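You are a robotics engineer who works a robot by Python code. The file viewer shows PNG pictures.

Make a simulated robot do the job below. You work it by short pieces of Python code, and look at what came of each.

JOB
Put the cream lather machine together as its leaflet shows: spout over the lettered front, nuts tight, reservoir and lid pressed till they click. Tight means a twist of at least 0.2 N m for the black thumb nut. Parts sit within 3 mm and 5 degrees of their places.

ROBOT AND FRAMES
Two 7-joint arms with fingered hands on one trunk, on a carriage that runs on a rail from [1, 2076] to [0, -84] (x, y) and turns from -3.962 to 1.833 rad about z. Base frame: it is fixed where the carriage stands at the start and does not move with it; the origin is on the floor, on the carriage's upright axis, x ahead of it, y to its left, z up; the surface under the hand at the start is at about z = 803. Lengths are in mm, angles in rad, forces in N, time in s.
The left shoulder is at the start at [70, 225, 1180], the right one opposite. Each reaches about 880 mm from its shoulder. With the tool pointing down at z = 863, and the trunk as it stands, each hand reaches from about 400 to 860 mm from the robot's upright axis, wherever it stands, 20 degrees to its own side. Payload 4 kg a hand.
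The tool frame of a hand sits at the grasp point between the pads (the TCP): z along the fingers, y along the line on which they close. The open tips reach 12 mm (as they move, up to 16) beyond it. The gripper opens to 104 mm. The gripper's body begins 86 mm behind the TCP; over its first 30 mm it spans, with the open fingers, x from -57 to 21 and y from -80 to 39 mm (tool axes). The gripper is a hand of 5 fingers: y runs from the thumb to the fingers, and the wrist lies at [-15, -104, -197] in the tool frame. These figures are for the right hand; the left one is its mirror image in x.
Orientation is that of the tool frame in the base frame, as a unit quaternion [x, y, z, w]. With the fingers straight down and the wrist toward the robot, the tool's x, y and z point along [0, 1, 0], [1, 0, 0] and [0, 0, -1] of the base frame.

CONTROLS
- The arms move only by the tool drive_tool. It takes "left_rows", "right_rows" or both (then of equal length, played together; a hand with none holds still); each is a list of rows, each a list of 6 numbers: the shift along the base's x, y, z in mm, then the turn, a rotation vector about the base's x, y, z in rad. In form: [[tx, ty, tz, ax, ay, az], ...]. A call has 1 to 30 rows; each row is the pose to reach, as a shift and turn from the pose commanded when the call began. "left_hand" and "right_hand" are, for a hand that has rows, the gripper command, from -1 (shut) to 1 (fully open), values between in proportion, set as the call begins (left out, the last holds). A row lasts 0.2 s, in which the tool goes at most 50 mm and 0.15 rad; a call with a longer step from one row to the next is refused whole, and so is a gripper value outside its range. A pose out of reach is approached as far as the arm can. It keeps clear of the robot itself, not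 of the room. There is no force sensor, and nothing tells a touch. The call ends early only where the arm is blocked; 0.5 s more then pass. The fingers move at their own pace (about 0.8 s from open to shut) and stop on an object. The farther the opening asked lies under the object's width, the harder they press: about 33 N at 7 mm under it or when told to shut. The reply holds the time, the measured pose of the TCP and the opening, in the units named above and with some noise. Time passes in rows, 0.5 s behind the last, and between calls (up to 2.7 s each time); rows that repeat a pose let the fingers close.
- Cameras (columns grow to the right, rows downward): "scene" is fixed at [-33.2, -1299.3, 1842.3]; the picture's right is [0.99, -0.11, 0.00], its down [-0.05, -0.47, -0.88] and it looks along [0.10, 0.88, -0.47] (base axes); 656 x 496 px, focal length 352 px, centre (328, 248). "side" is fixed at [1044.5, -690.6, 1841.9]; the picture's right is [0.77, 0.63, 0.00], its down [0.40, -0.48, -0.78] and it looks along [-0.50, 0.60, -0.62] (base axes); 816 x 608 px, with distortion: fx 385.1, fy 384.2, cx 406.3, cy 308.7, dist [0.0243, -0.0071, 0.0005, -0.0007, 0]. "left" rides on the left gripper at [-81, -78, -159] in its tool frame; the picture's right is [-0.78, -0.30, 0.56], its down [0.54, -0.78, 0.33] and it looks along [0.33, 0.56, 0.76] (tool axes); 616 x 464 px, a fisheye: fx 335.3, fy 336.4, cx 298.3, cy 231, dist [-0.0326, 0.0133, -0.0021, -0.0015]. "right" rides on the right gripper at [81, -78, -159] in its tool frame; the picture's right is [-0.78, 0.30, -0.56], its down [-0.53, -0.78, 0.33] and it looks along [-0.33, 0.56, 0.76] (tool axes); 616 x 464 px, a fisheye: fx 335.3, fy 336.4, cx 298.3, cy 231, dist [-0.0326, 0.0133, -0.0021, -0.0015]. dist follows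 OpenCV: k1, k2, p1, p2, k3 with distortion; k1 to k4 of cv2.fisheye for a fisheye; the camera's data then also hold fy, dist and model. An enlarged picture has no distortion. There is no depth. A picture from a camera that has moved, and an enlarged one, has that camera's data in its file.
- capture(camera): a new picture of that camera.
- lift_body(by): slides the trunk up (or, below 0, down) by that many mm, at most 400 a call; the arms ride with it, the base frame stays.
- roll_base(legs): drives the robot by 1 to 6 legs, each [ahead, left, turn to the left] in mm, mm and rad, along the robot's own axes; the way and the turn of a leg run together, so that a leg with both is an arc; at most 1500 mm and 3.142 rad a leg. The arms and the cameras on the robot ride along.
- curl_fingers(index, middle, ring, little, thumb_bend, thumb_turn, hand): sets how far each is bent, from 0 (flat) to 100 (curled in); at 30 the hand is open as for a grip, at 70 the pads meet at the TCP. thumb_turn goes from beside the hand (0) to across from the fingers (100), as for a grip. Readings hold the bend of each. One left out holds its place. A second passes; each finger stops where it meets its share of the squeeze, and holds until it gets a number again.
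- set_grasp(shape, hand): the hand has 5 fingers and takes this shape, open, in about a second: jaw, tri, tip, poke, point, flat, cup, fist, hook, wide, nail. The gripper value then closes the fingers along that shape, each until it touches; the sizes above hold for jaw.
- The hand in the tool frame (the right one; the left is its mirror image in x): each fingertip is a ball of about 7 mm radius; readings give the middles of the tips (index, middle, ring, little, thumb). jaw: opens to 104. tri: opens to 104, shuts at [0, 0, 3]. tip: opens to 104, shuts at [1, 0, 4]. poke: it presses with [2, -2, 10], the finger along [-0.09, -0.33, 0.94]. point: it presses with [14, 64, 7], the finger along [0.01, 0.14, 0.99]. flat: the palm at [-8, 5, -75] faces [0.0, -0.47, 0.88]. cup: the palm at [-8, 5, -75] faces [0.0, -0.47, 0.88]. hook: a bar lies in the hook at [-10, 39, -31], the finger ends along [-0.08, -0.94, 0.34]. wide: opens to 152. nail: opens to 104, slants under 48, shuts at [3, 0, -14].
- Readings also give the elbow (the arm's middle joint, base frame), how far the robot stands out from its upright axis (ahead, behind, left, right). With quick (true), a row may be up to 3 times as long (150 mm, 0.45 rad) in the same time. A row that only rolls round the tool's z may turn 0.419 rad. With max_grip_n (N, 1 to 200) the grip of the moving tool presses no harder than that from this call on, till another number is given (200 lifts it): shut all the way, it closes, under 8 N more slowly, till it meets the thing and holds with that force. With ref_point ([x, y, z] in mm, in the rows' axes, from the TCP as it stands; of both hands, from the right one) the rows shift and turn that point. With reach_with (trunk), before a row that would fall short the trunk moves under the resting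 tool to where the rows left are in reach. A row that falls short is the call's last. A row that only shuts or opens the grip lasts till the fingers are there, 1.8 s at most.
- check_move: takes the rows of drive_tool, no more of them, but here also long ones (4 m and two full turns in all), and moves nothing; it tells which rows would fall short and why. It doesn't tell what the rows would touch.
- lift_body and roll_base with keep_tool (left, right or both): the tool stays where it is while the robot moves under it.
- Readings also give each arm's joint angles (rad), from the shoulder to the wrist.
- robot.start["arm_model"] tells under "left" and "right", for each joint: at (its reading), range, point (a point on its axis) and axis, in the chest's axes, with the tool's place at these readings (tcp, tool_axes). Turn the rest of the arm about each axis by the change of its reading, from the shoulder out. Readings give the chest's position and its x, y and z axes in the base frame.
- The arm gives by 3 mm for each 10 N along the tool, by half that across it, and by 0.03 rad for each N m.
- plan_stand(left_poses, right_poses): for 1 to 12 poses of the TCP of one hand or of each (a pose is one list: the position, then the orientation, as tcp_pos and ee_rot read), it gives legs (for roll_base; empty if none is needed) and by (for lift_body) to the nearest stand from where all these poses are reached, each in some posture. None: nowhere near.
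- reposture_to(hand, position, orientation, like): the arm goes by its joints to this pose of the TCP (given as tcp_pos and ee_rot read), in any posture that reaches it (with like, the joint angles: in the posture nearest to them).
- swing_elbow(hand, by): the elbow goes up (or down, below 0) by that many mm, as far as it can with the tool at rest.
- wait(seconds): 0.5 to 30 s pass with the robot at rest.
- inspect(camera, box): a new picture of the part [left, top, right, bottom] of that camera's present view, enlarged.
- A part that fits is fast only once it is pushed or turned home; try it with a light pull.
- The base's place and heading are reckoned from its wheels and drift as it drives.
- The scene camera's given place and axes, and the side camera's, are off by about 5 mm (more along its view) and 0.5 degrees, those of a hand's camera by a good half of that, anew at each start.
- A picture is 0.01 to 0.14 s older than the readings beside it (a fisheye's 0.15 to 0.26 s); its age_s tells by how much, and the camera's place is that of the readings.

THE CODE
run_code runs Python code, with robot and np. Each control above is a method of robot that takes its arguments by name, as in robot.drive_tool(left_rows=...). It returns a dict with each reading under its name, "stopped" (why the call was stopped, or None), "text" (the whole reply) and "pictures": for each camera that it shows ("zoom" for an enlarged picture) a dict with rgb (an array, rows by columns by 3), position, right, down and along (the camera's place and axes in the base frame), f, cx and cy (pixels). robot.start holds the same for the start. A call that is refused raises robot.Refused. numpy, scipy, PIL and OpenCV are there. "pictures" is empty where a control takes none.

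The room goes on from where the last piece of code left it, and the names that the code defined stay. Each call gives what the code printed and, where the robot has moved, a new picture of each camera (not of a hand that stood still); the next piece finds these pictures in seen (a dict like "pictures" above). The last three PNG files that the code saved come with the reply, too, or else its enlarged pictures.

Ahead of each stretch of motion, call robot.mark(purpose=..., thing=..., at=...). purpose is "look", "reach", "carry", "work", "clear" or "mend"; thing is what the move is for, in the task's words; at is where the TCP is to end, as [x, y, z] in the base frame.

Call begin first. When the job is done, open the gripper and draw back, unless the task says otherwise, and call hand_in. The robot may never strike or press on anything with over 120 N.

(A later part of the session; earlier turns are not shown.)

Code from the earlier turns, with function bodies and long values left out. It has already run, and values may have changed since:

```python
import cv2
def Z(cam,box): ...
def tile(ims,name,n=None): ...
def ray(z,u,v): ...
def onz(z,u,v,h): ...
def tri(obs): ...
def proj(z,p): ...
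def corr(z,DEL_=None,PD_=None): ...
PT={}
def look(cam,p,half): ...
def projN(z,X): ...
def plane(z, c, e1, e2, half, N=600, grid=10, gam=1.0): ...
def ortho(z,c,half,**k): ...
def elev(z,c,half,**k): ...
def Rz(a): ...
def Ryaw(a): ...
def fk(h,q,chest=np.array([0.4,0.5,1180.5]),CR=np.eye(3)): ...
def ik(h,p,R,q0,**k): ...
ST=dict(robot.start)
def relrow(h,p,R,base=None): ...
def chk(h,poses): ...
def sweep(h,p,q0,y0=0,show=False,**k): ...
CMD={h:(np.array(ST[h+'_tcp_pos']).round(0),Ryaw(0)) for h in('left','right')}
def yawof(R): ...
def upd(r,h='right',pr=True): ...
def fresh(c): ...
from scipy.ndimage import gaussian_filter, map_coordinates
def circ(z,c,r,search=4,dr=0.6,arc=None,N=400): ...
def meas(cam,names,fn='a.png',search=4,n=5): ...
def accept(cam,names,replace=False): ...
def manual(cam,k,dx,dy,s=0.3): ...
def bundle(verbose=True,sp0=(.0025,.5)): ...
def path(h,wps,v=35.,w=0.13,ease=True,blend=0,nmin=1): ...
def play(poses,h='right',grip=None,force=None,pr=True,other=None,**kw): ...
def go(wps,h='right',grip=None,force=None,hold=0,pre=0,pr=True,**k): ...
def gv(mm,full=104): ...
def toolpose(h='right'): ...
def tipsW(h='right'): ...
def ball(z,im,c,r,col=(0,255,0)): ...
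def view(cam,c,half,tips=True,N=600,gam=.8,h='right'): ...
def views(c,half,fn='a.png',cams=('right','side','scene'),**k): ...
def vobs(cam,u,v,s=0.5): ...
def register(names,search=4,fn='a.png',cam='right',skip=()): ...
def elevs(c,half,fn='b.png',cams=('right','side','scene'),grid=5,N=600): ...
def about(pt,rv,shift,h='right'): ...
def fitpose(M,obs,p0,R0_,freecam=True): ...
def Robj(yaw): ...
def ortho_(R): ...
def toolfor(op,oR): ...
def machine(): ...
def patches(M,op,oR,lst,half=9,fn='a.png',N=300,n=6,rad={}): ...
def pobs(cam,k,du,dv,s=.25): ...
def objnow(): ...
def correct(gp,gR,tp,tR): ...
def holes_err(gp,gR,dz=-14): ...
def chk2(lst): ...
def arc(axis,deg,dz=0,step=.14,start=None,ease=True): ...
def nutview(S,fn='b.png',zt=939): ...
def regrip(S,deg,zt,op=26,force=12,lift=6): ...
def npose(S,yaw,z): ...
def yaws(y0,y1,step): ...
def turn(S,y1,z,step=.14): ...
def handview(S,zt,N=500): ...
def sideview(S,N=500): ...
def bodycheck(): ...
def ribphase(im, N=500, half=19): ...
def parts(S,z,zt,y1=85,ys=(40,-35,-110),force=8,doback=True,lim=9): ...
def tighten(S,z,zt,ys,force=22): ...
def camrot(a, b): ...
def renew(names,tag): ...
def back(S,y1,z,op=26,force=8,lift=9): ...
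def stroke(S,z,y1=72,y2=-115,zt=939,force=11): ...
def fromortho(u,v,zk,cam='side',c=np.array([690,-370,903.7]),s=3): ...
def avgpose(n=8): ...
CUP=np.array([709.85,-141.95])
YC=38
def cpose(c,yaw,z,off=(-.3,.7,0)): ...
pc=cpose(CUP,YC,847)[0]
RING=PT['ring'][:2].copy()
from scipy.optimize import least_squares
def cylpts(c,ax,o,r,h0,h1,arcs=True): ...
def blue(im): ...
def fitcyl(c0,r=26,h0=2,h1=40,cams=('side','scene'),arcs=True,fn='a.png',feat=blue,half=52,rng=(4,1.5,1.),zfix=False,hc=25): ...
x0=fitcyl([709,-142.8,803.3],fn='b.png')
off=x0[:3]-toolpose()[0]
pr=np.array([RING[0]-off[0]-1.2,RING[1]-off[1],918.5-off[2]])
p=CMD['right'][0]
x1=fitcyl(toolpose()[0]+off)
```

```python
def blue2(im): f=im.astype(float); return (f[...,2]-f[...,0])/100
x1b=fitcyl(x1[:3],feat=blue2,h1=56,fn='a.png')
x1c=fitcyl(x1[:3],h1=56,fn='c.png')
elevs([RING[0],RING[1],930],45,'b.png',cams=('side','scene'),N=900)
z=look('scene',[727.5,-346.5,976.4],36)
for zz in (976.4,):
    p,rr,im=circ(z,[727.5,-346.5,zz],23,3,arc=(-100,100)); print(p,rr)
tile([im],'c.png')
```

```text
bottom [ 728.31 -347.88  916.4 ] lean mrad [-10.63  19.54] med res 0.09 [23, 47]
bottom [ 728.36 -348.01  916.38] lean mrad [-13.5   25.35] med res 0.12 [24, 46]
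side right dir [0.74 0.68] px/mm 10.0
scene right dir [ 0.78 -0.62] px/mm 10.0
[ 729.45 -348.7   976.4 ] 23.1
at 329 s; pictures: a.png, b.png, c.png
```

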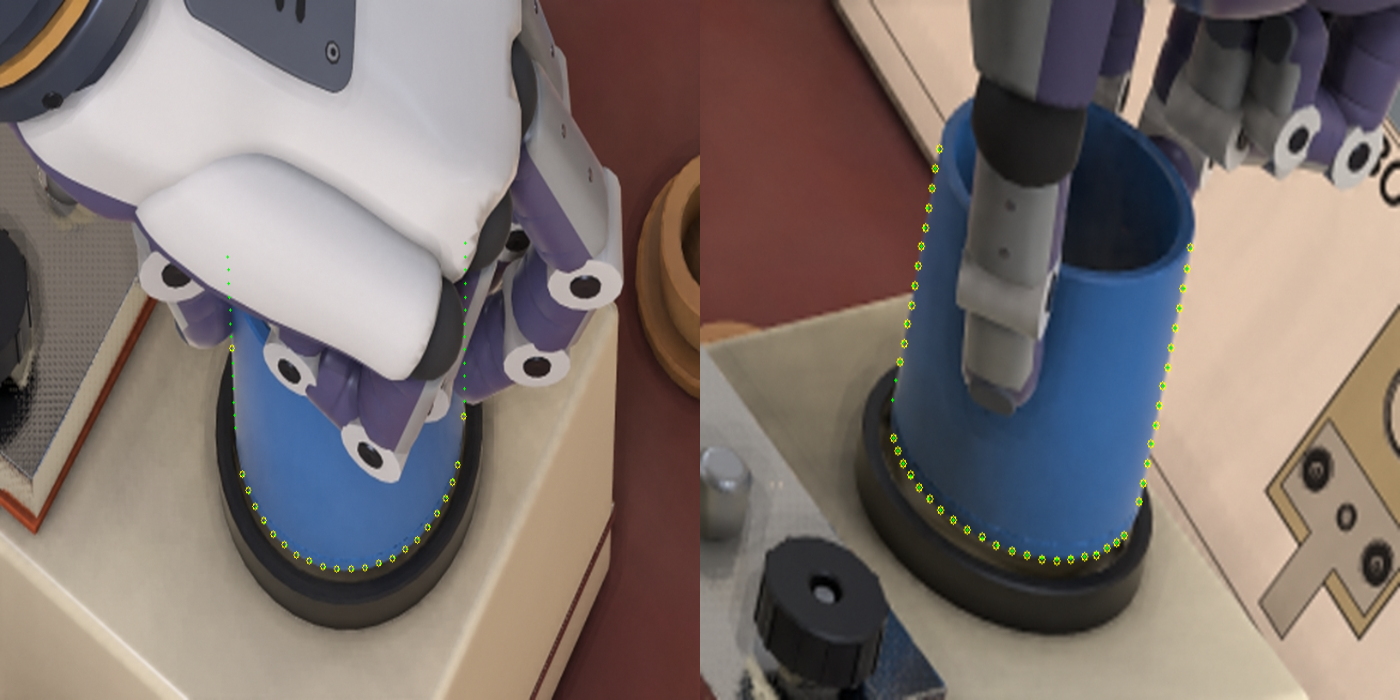

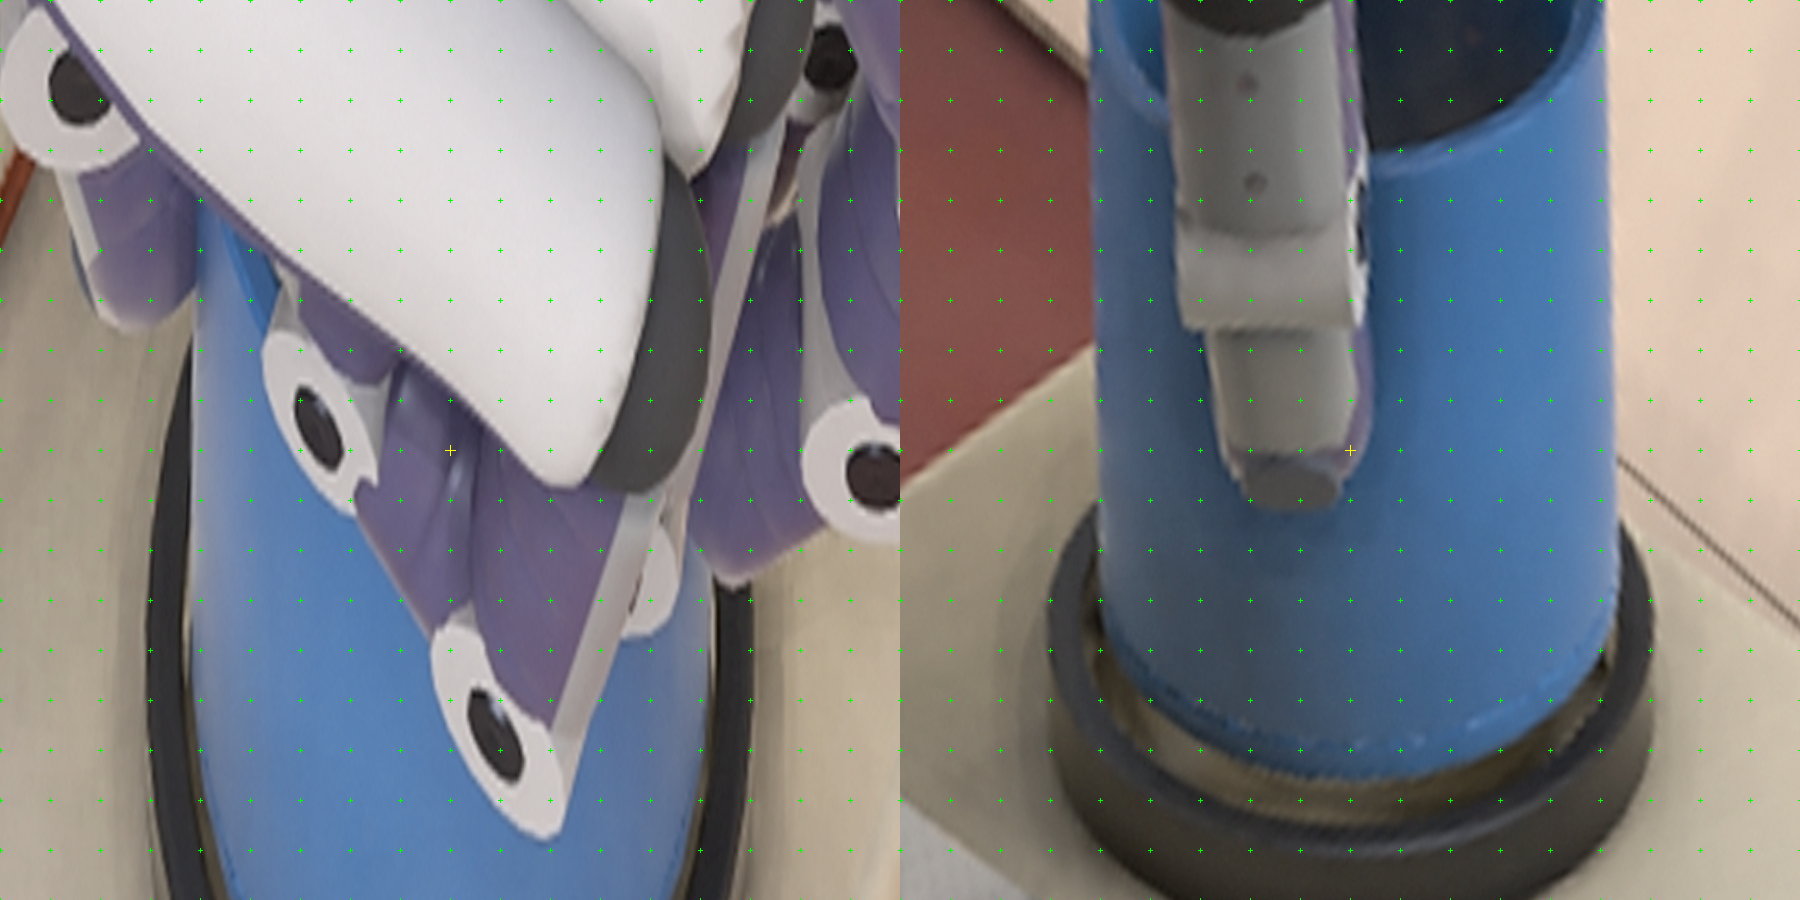

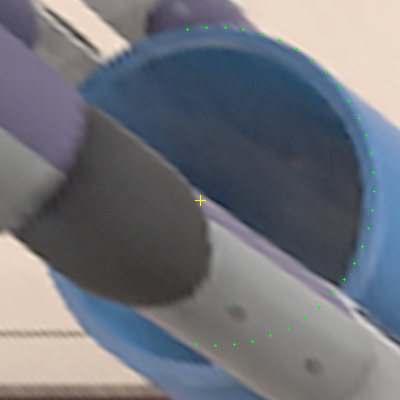

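```python
robot.mark(purpose='carry',thing='reservoir',at=[RING[0],RING[1],949])
pb=np.array([728.3,-347.9,916.4])
q=about(pb,[.022,.007,0],[-.8,.55,-1]); print(q[0]-CMD['right'][0])
ps=[q]+[(q[0]+[0,0,-d],q[1]) for d in (1,2.8,5,7.5,9.5,9.5)]
r=play(ps)
for c in ('right','side','scene'): fresh(c)
x2=fitcyl([RING[0],RING[1],906],feat=blue2,h0=16,h1=56,arcs=False,zfix=True,fn='a.png')
elevs([RING[0],RING[1],935],50,'b.png',cams=('side','scene'),N=900); bodycheck()
```

```text
[-0.48 -0.44 -1.  ]
t 330.4 stopped None tcp [727.7, -348.8, 951.1] yaw 37.9 z [-0.01, 0.02, -1.0] open 39.1 tri
 tips [[9.0, 28.8, 4.0], [-9.1, 28.7, 3.8], [-25.7, -3.8, -65.8], [-37.0, -6.4, -69.8], [0.3, -30.3, 3.1]] bend [53.0, 54.0, 100.0, 100.0, 55.0, 100.0]
 q [1.522, 0.728, -1.597, 0.812, 2.012, -0.988, -0.712] elbow [337.5, -433.6, 1169.1] chest [0.0, 0.4, 1181.8]
 err [ 0.16 -0.82  0.14] [-1.52  3.06 -1.79]
bottom [ 727.07 -347.44  906.  ] lean mrad [20.72 30.26] med res 0.12 [11, 27]
side right dir [0.74 0.68] px/mm 9.0
scene right dir [ 0.78 -0.62] px/mm 9.0
ring shift (side) [ 0.05 -0.05]
at 330 s; pictures: scene, right, side, a.png, b.png
```

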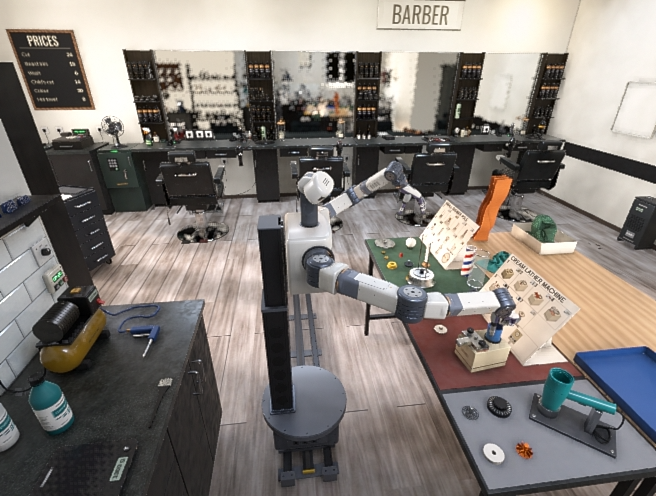

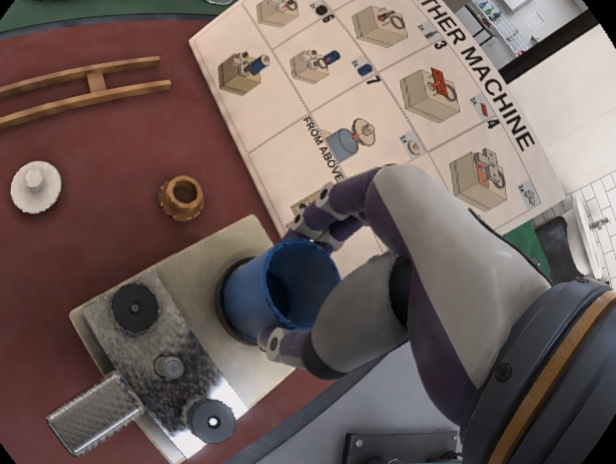

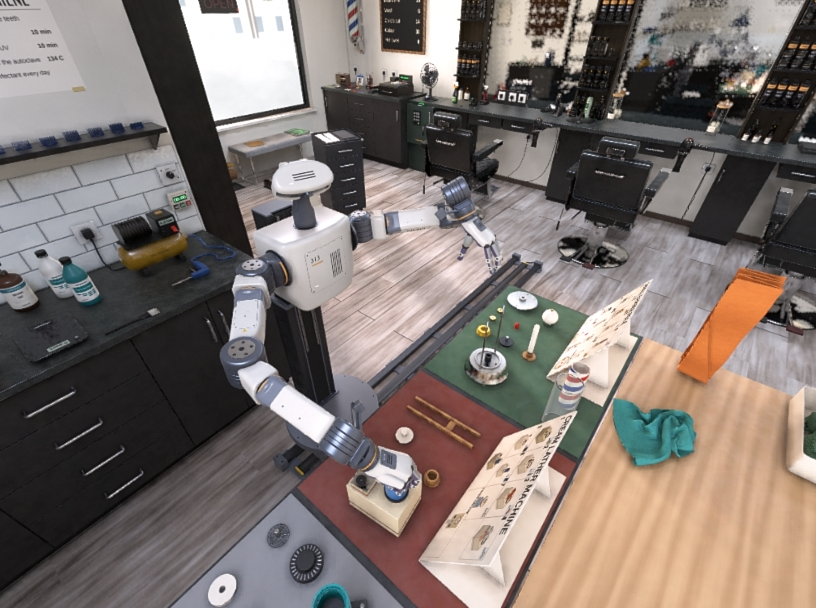

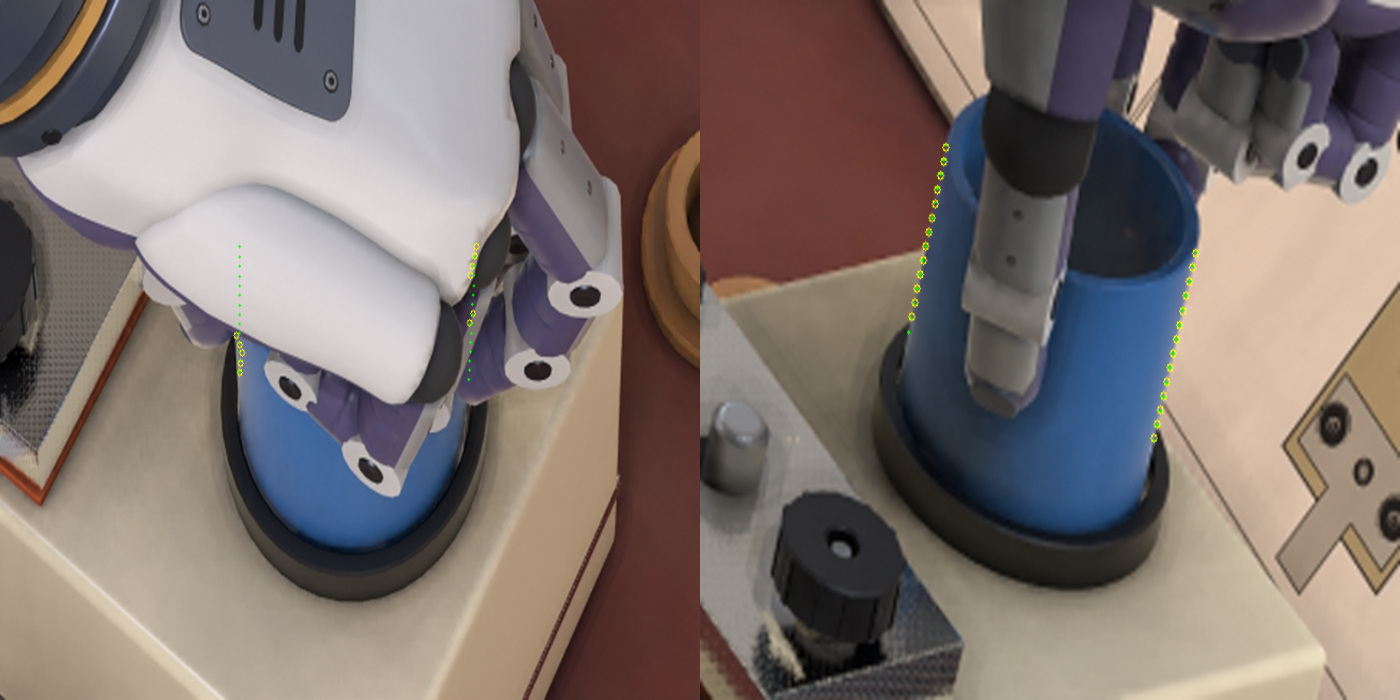

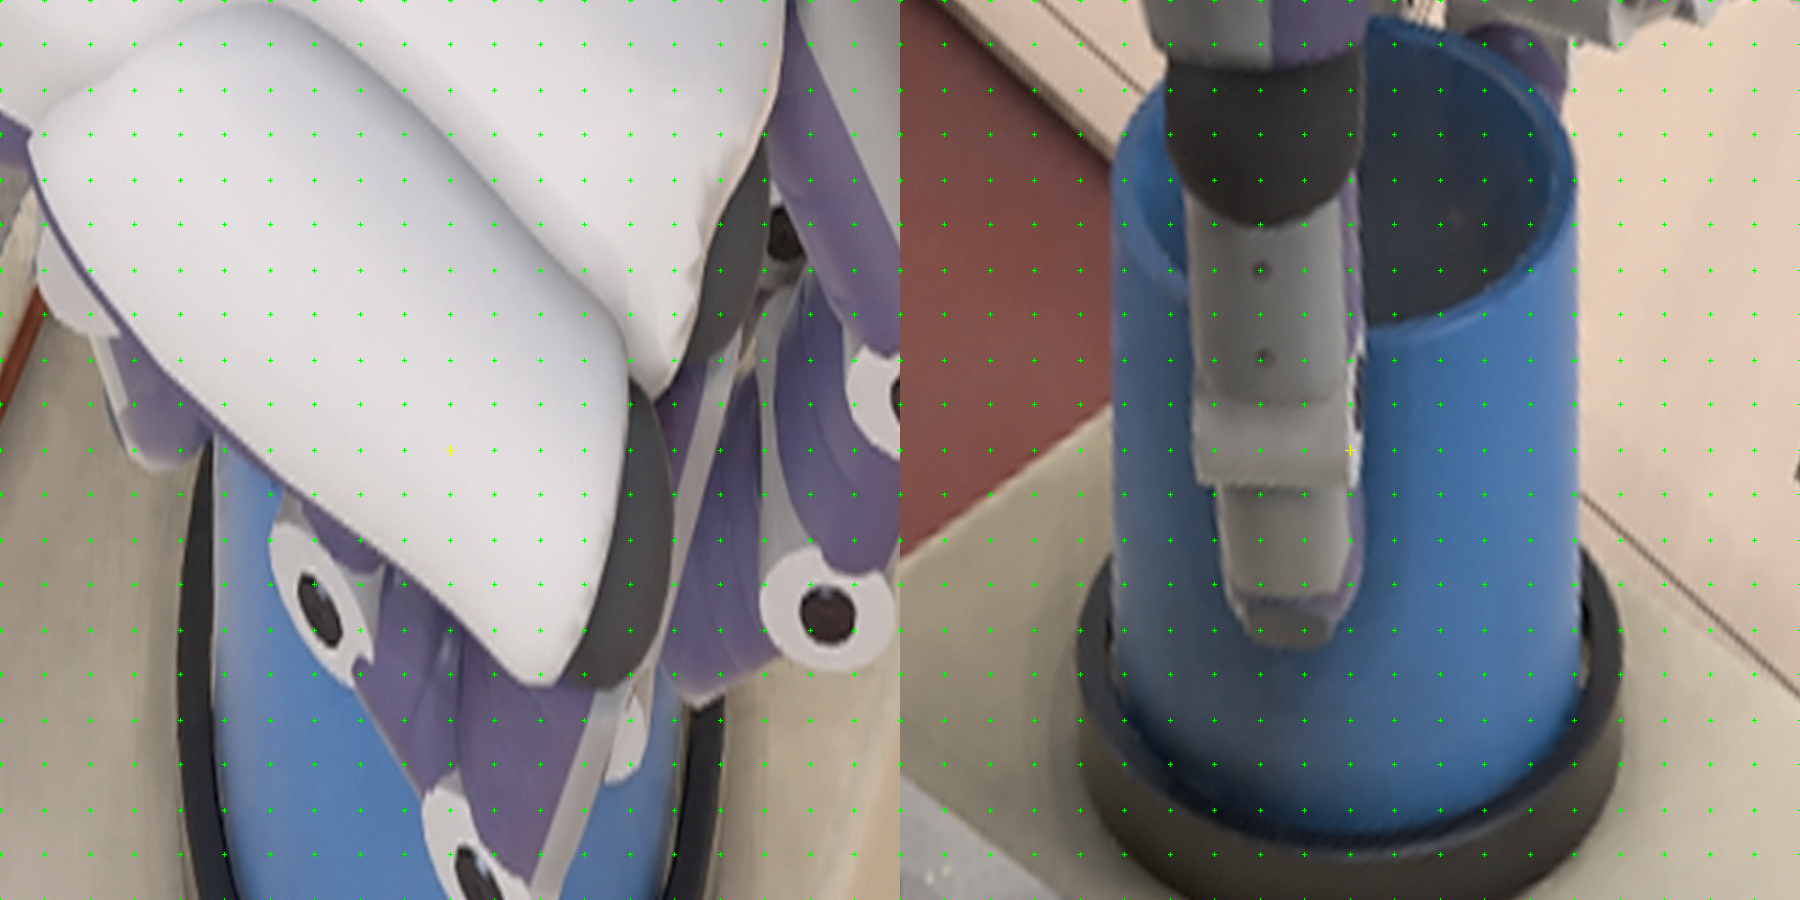

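```python
def rimz(c=None,z0=964,fn=None,cam='scene'):
    c=RING if c is None else c
    z=look(cam,[c[0],c[1],z0],36); zc=corr(z); F=gaussian_filter(z['rgb'].astype(float),(1,1,0))
    d=zc['position'][:2]-c; a0=np.arctan2(d[1],d[0]); t=a0+np.radians(np.r_[np.linspace(10,60,20),np.linspace(120,170,20)]); best=[]
    for grp in (t[:20],t[20:]):
        zs=np.arange(z0-5,z0+5,.1); sc=[]
        for zz in zs:
            f=lambda r:np.array([map_coordinates(F[...,k],projN(zc,np.c_[c[0]+r*np.cos(grp),c[1]+r*np.sin(grp),np.full(len(grp),zz)])[:,::-1].T,order=1) for k in range(3)])
            sc.append((f(23.4)-f(22.6))[2].mean())
        best.append(zs[np.argmax(sc)])
    print('rim z near/far',np.round(best,2),'mean %.2f'%np.mean(best)); return np.mean(best)
rimz()
robot.mark(purpose='work',thing='reservoir',at=[RING[0],RING[1],949])
q=CMD['right']; QC=q
r=play([(q[0]+[0,0,-d],q[1]) for d in (1.5,3.5,6,8.5,11,12,12)],grip=-1,force=30)
for c in ('right','side','scene'): fresh(c)
rimz(); elevs([RING[0],RING[1],935],50,'b.png',cams=('side','scene'),N=900); bodycheck()
```

```text
rim z near/far [965.5 964.8] mean 965.15
t 332.1 stopped None tcp [727.8, -348.8, 946.6] yaw 37.8 z [-0.006, 0.023, -1.0] open 38.1 tri
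 tips [[7.6, 29.3, 3.9], [-9.9, 28.3, 4.5], [-25.7, -3.8, -65.8], [-37.0, -6.4, -69.8], [0.3, -30.3, 3.1]] bend [53.0, 54.0, 100.0, 100.0, 55.0, 100.0]
 q [1.51, 0.724, -1.588, 0.806, 2.009, -0.979, -0.719] elbow [336.5, -437.0, 1165.9] chest [-0.9, 0.3, 1181.6]
 err [ 0.26 -0.82  7.64] [ 1.18 -0.47 -3.63]
rim z near/far [963.4 963.1] mean 963.25
side right dir [0.74 0.68] px/mm 9.0
scene right dir [ 0.78 -0.62] px/mm 9.0
ring shift (side) [-0.45 -0.25]
at 332 s; pictures: scene, right, side, b.png
```

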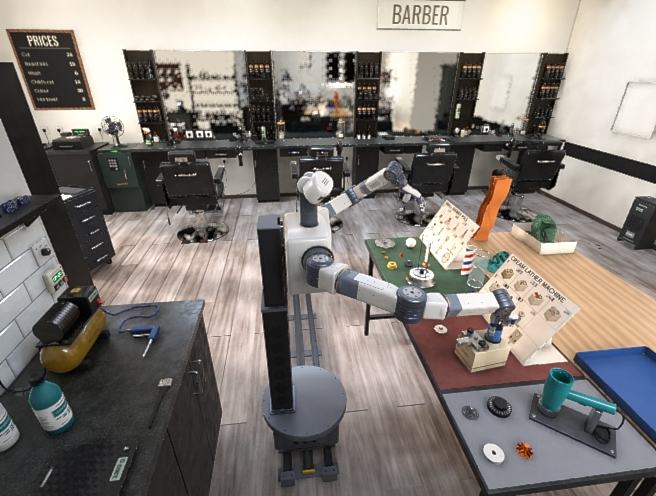

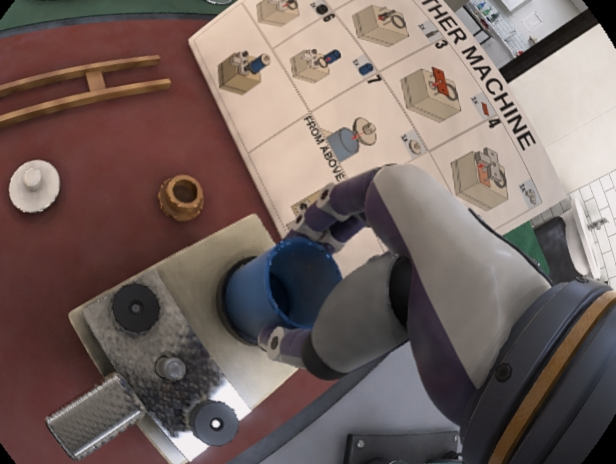

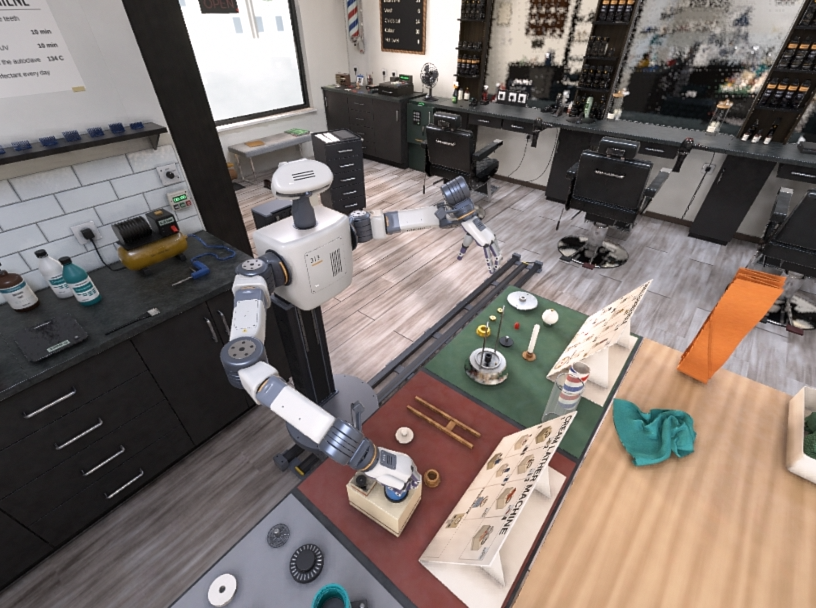

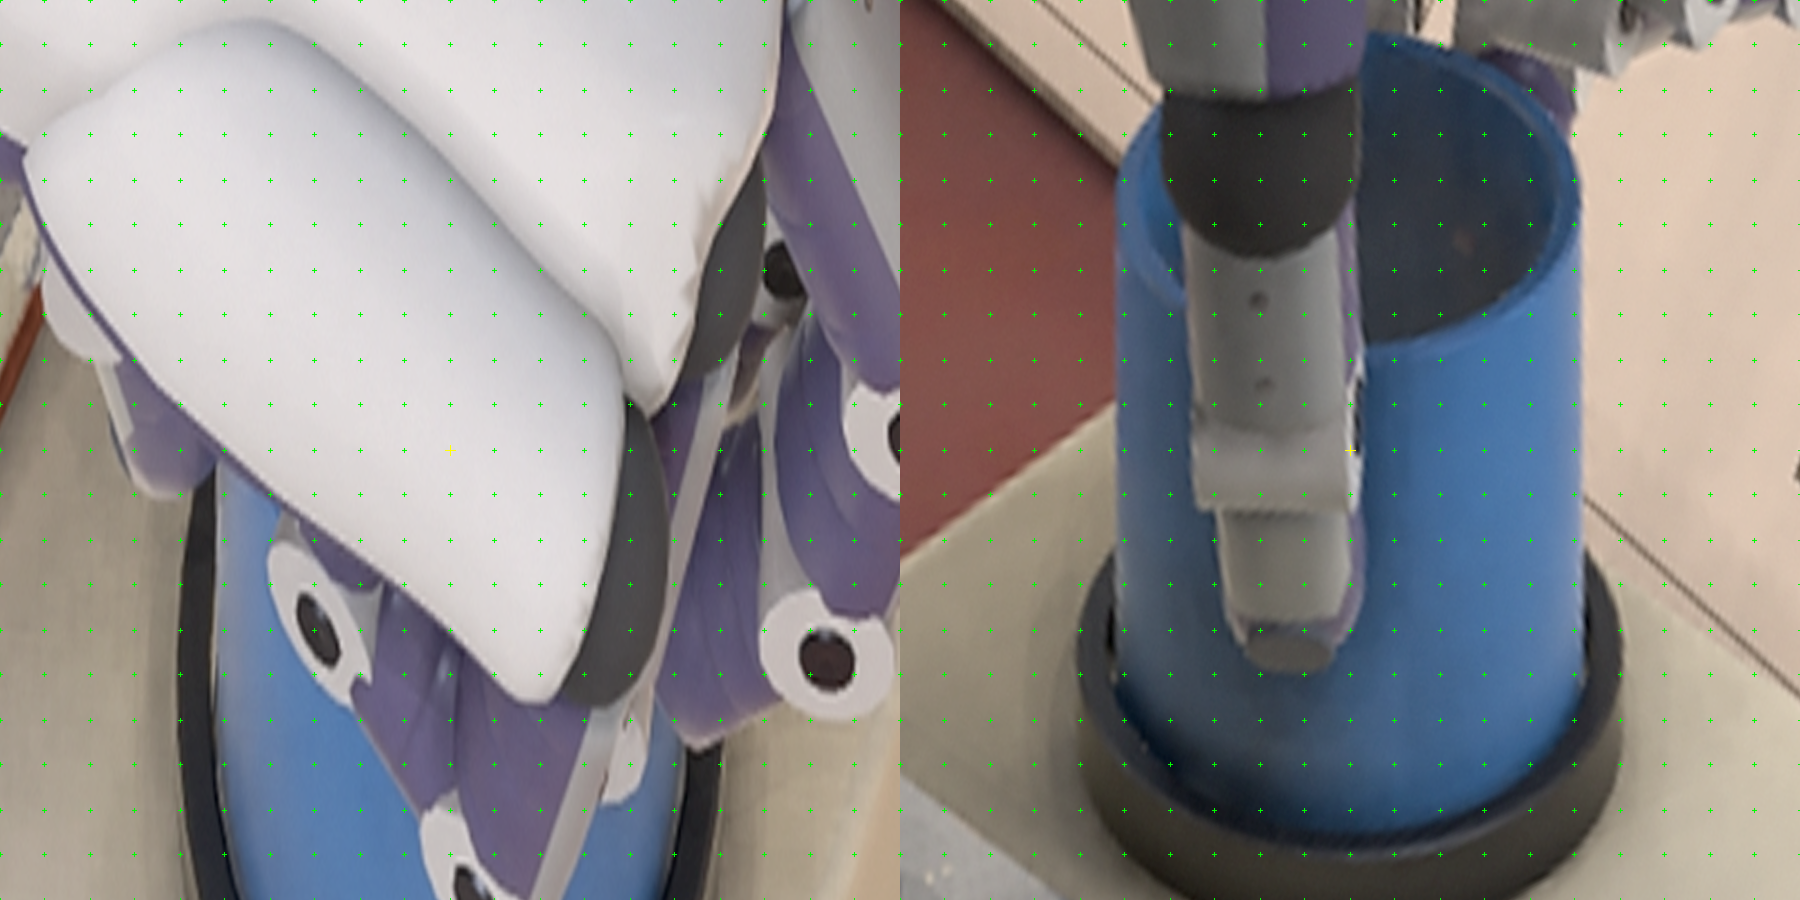

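```python
robot.mark(purpose='work',thing='reservoir',at=[RING[0],RING[1],951])
q=QC
r=play([(q[0]+[0,0,-d],q[1]) for d in (7,3,1,-.3,-.3)])
for c in ('right','side','scene'): fresh(c)
rimz(); elevs([RING[0],RING[1],935],50,'b.png',cams=('side','scene'),N=900); meas('side',['stud1top','stud2top'],'a.png',search=3);meas('scene',['stud1top','stud2top'],'a.png',search=3)
```

```text
t 333.2 stopped None tcp [727.9, -347.9, 949.3] yaw 37.8 z [-0.011, 0.023, -1.0] open 37.4 tri
 tips [[9.7, 29.2, 4.0], [-7.9, 27.7, 4.3], [-25.7, -3.8, -65.8], [-37.0, -6.4, -69.8], [0.3, -30.3, 3.1]] bend [53.0, 54.0, 100.0, 100.0, 55.0, 100.0]
 q [1.517, 0.726, -1.587, 0.813, 2.0, -0.99, -0.707] elbow [337.9, -435.6, 1166.8] chest [1.0, -0.5, 1182.8]
 err [ 0.36  0.08 -1.96] [ 1.13  4.   -3.58]
rim z near/far [963.4 963.1] mean 963.25
side right dir [0.74 0.68] px/mm 9.0
scene right dir [ 0.78 -0.62] px/mm 9.0
stud1top [-3.05 -3.25] r 2.10; stud2top [ 0.   -0.05] r 2.00; 
stud1top [0.1  0.05] r 2.10; stud2top [0.05 0.05] r 2.10;
at 333 s; pictures: scene, side, b.png, a.png
```

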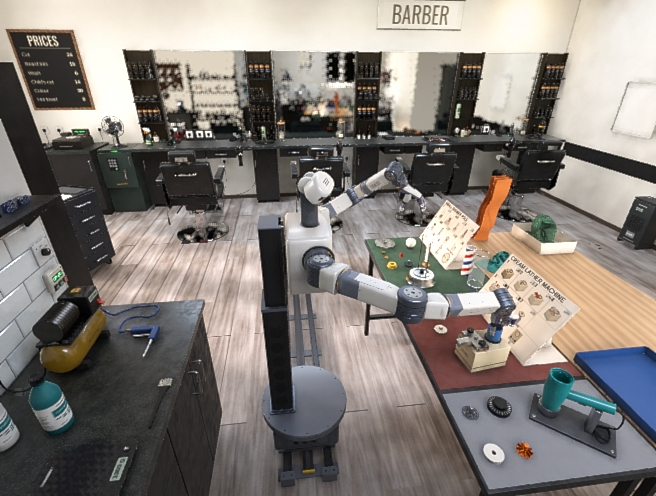

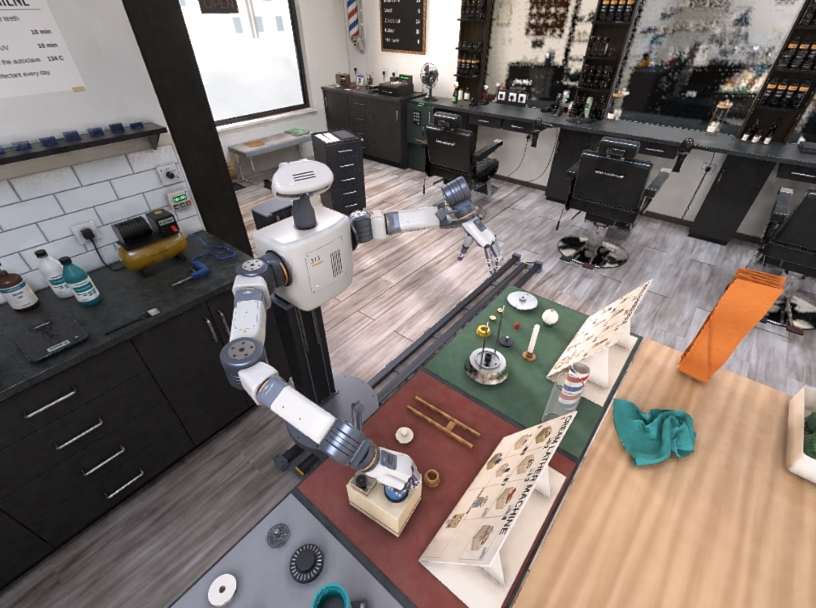

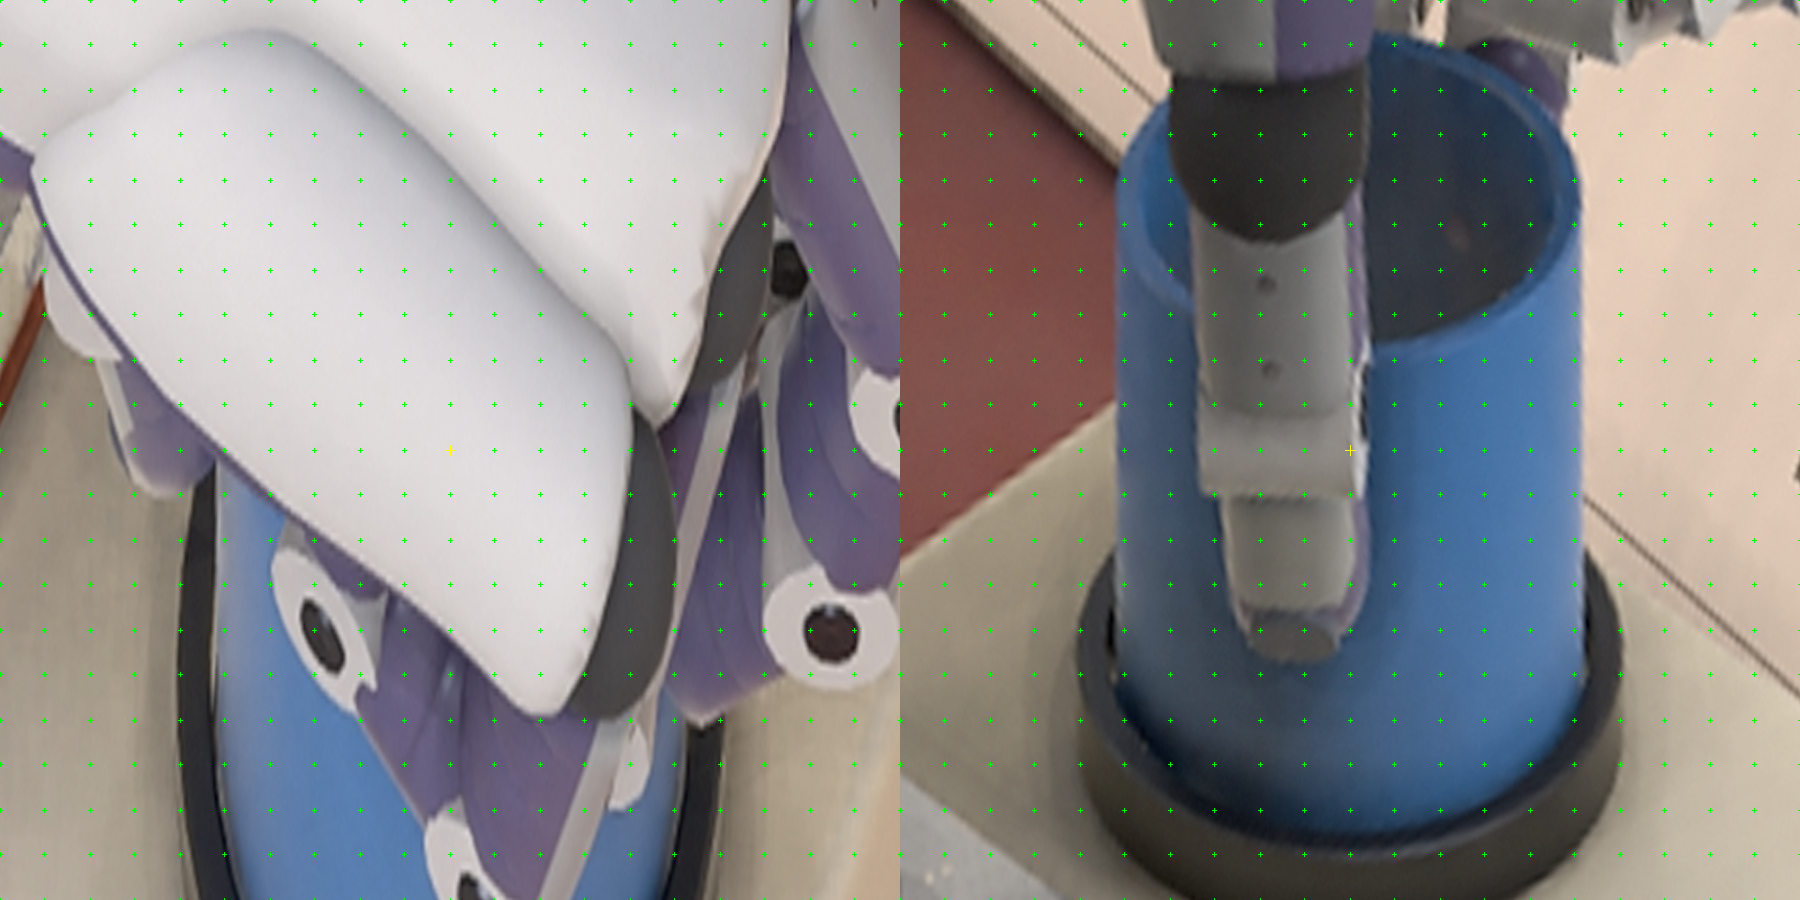

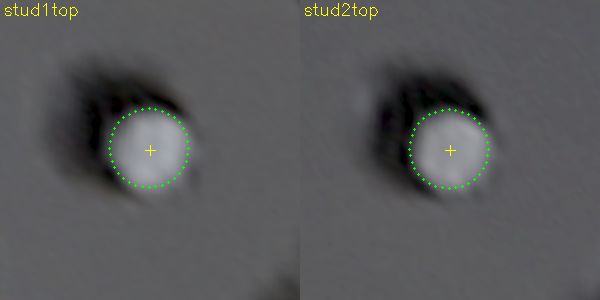

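```python
L=PT['lidtop']; 
elevs([L[0],L[1],812],36,'b.png',cams=('right','side','scene'),N=640,grid=4)
meas('side',['lidtop'],'a.png'); meas('scene',['lidtop'],'a.png')
for cm in('side','scene'):
    z=look(cm,[L[0],L[1],814],36); 
    p,rr,im=circ(z,[L[0],L[1],814.3],27,2,arc=(-140,-10) if cm=='side' else (-140,10)); print(cm,p,rr)
```

```text
right right dir [1.   0.08] px/mm 8.88888888888889
side right dir [0.77 0.64] px/mm 8.88888888888889
scene right dir [ 0.87 -0.49] px/mm 8.88888888888889
lidtop [-0.05 -0.05] r 7.00; 
lidtop [-0.15  0.3 ] r 6.80; 
side [ 607.35 -172.4   814.3 ] 26.9
scene [ 606.  -172.1  814.3] 26.9
at 333 s; pictures: b.png, a.png
```

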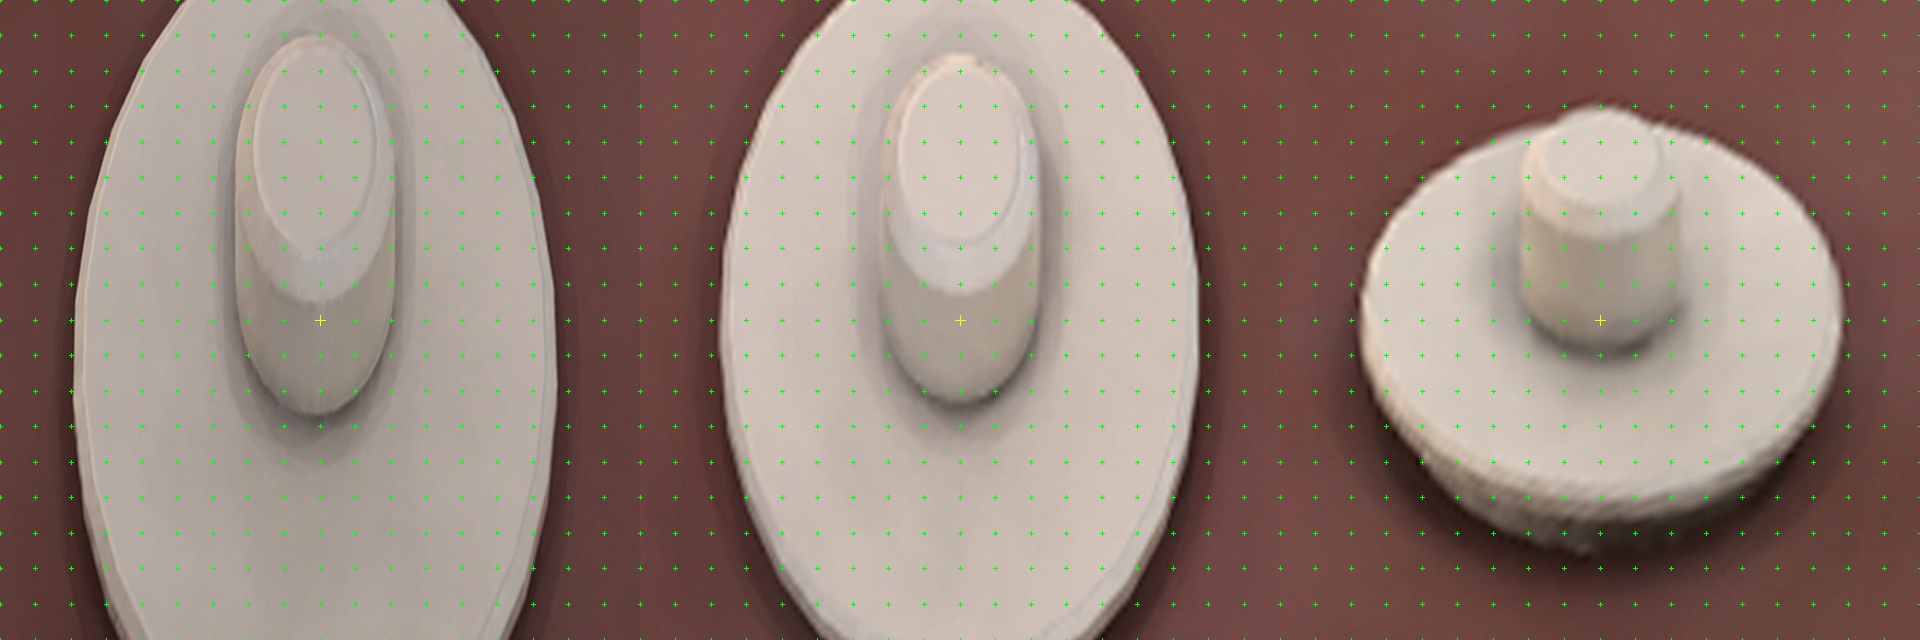

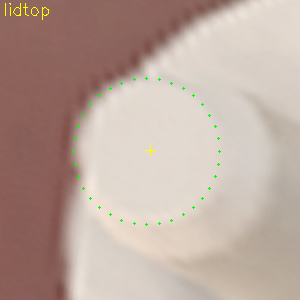

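```python
LID=np.array([606.2,-171.0]); YL=34
q=CMD['right']
robot.mark(purpose='clear',thing='reservoir',at=[724,-343,988])
play([(q[0]+[0,0,-1.8],q[1])]*3+[(q[0]+[0,0,4],q[1]),(q[0]+[0,0,17],q[1]),(q[0]+[-3,4,36],q[1])],grip=gv(72),pr=False)
print(ST['right_opening'],ST['right_tcp_pos'])
pl=cpose(LID,YL,827.2,off=(-.3,1.4,0))[0]+[-1,0,0]
robot.mark(purpose='reach',thing='lid',at=pl.tolist())
go([([690,-290,995],YL+2),([625,-200,940],YL),([pl[0],pl[1],870],YL),(pl,YL)],grip=gv(38),force=14,v=36,blend=.7,hold=1)
for c in ('right','side','scene'): fresh(c)
views([LID[0],LID[1],822],45,'a.png')
rimz(); PT['cuptop']=np.array([RING[0],RING[1],963.3]); meas('side',['cuptop'],'b.png',search=2); meas('scene',['cuptop'],'b.png',search=2)
```

```text
72.7 [725.5, -344.0, 989.6]
t 337.4 stopped None tcp [604.4, -171.5, 827.9] yaw 34.2 z [0.001, -0.003, -1.0] open 37.4 tri
 tips [[9.2, 25.6, 4.2], [-8.3, 26.0, 4.3], [-24.9, -7.2, -55.7], [-37.5, -8.2, -62.1], [-0.2, -26.4, 3.7]] bend [55.0, 56.0, 95.0, 96.0, 56.0, 100.0]
 q [1.506, 0.78, -1.953, 1.627, 1.173, -0.545, 0.497] elbow [324.5, -452.1, 1159.3] chest [-0.1, 0.0, 1182.3]
 err [0.53 0.03 0.7 ] [-2.7  -0.83  3.59]
rim z near/far [963.4 963.3] mean 963.35
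cuptop [0.25 0.  ] r 23.00; 
cuptop [-0.05 -0.05] r 22.90;
at 337 s; pictures: scene, right, side, a.png, b.png
```

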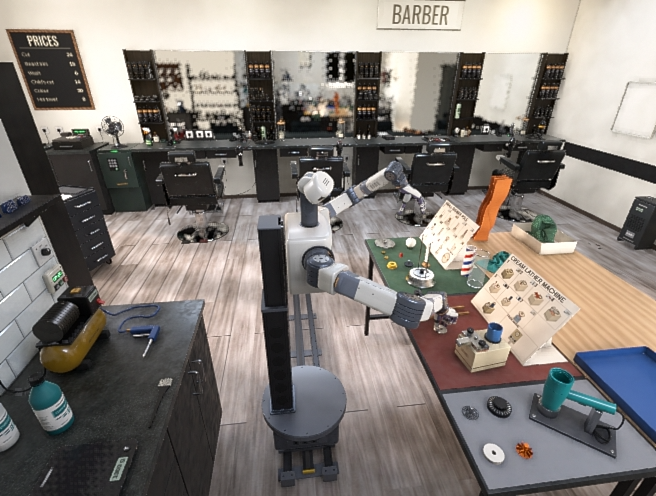

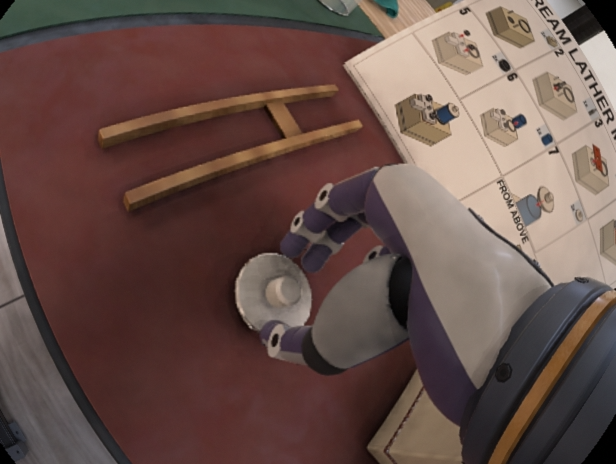

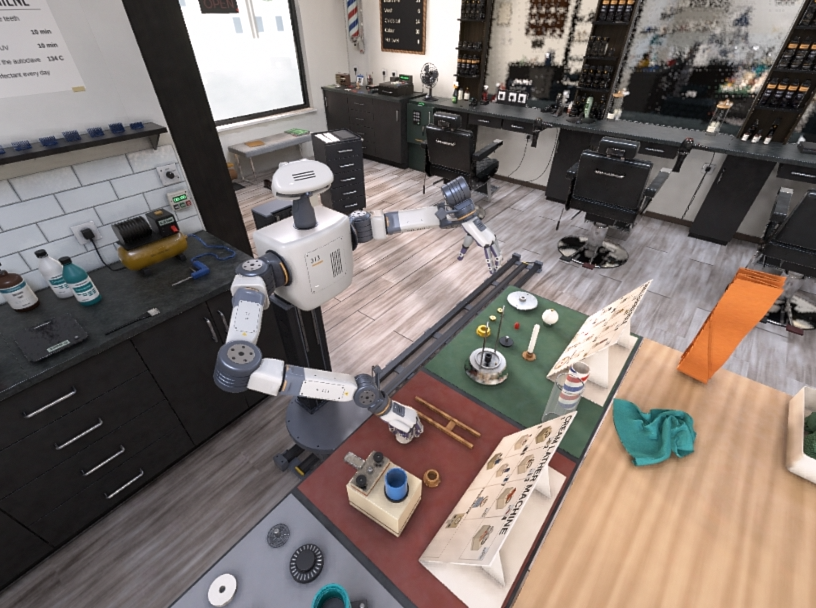

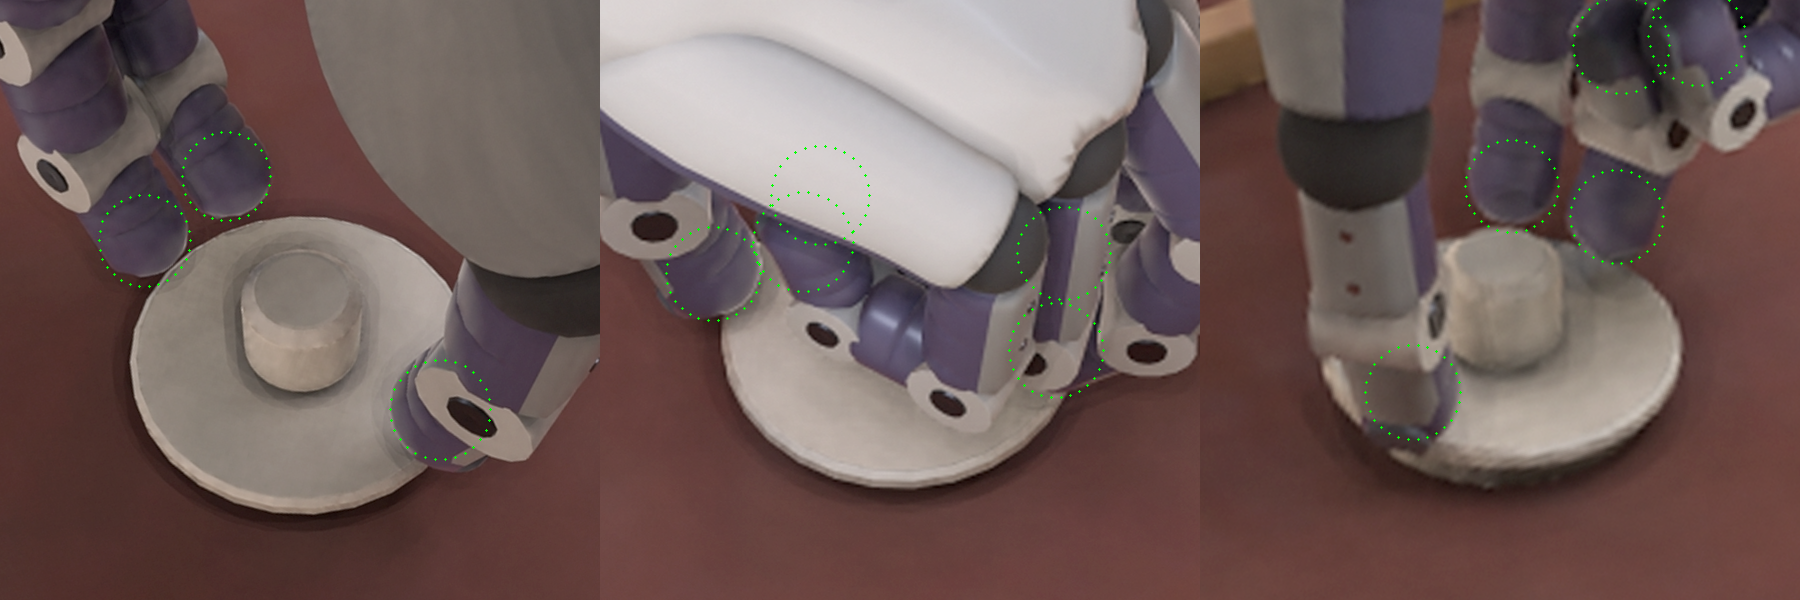

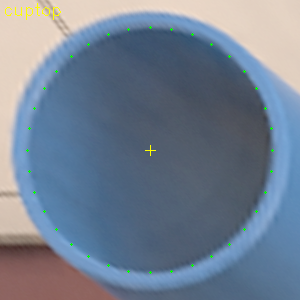

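```python
robot.mark(purpose='reach',thing='lid',at=CMD['right'][0].tolist())
LZ0={cm:look(cm,[LID[0],LID[1],814],40) for cm in('right','side','scene')}
r=play([CMD['right']],grip=-1,force=14)
for c in ('right','side','scene'): fresh(c)
views([LID[0],LID[1],822],45,'a.png')
elevs([LID[0],LID[1],812],36,'b.png',cams=('right','side','scene'),N=640,grid=4)
LZ1={cm:look(cm,[LID[0],LID[1],814],40) for cm in('right','side','scene')}; TP1=toolpose()
```

```text
t 338.9 stopped None tcp [605.7, -172.7, 828.9] yaw 34.2 z [0.001, -0.003, -1.0] open 8.1 tri
 tips [[7.9, 11.1, 4.4], [-9.0, 11.1, 4.4], [-25.1, -6.9, -57.8], [-36.9, -8.3, -64.6], [0.3, -14.1, 3.0]] bend [66.0, 66.0, 96.0, 98.0, 66.0, 100.0]
 q [1.508, 0.782, -1.951, 1.627, 1.173, -0.546, 0.497] elbow [326.2, -450.1, 1157.7] chest [-0.1, -0.1, 1182.2]
 err [ 1.83 -1.17  1.7 ] [-2.7  -0.83  3.59]
right right dir [-0.19 -0.98] px/mm 8.88888888888889
side right dir [0.77 0.64] px/mm 8.88888888888889
scene right dir [ 0.87 -0.49] px/mm 8.88888888888889
at 339 s; pictures: scene, right, side, a.png, b.png
```

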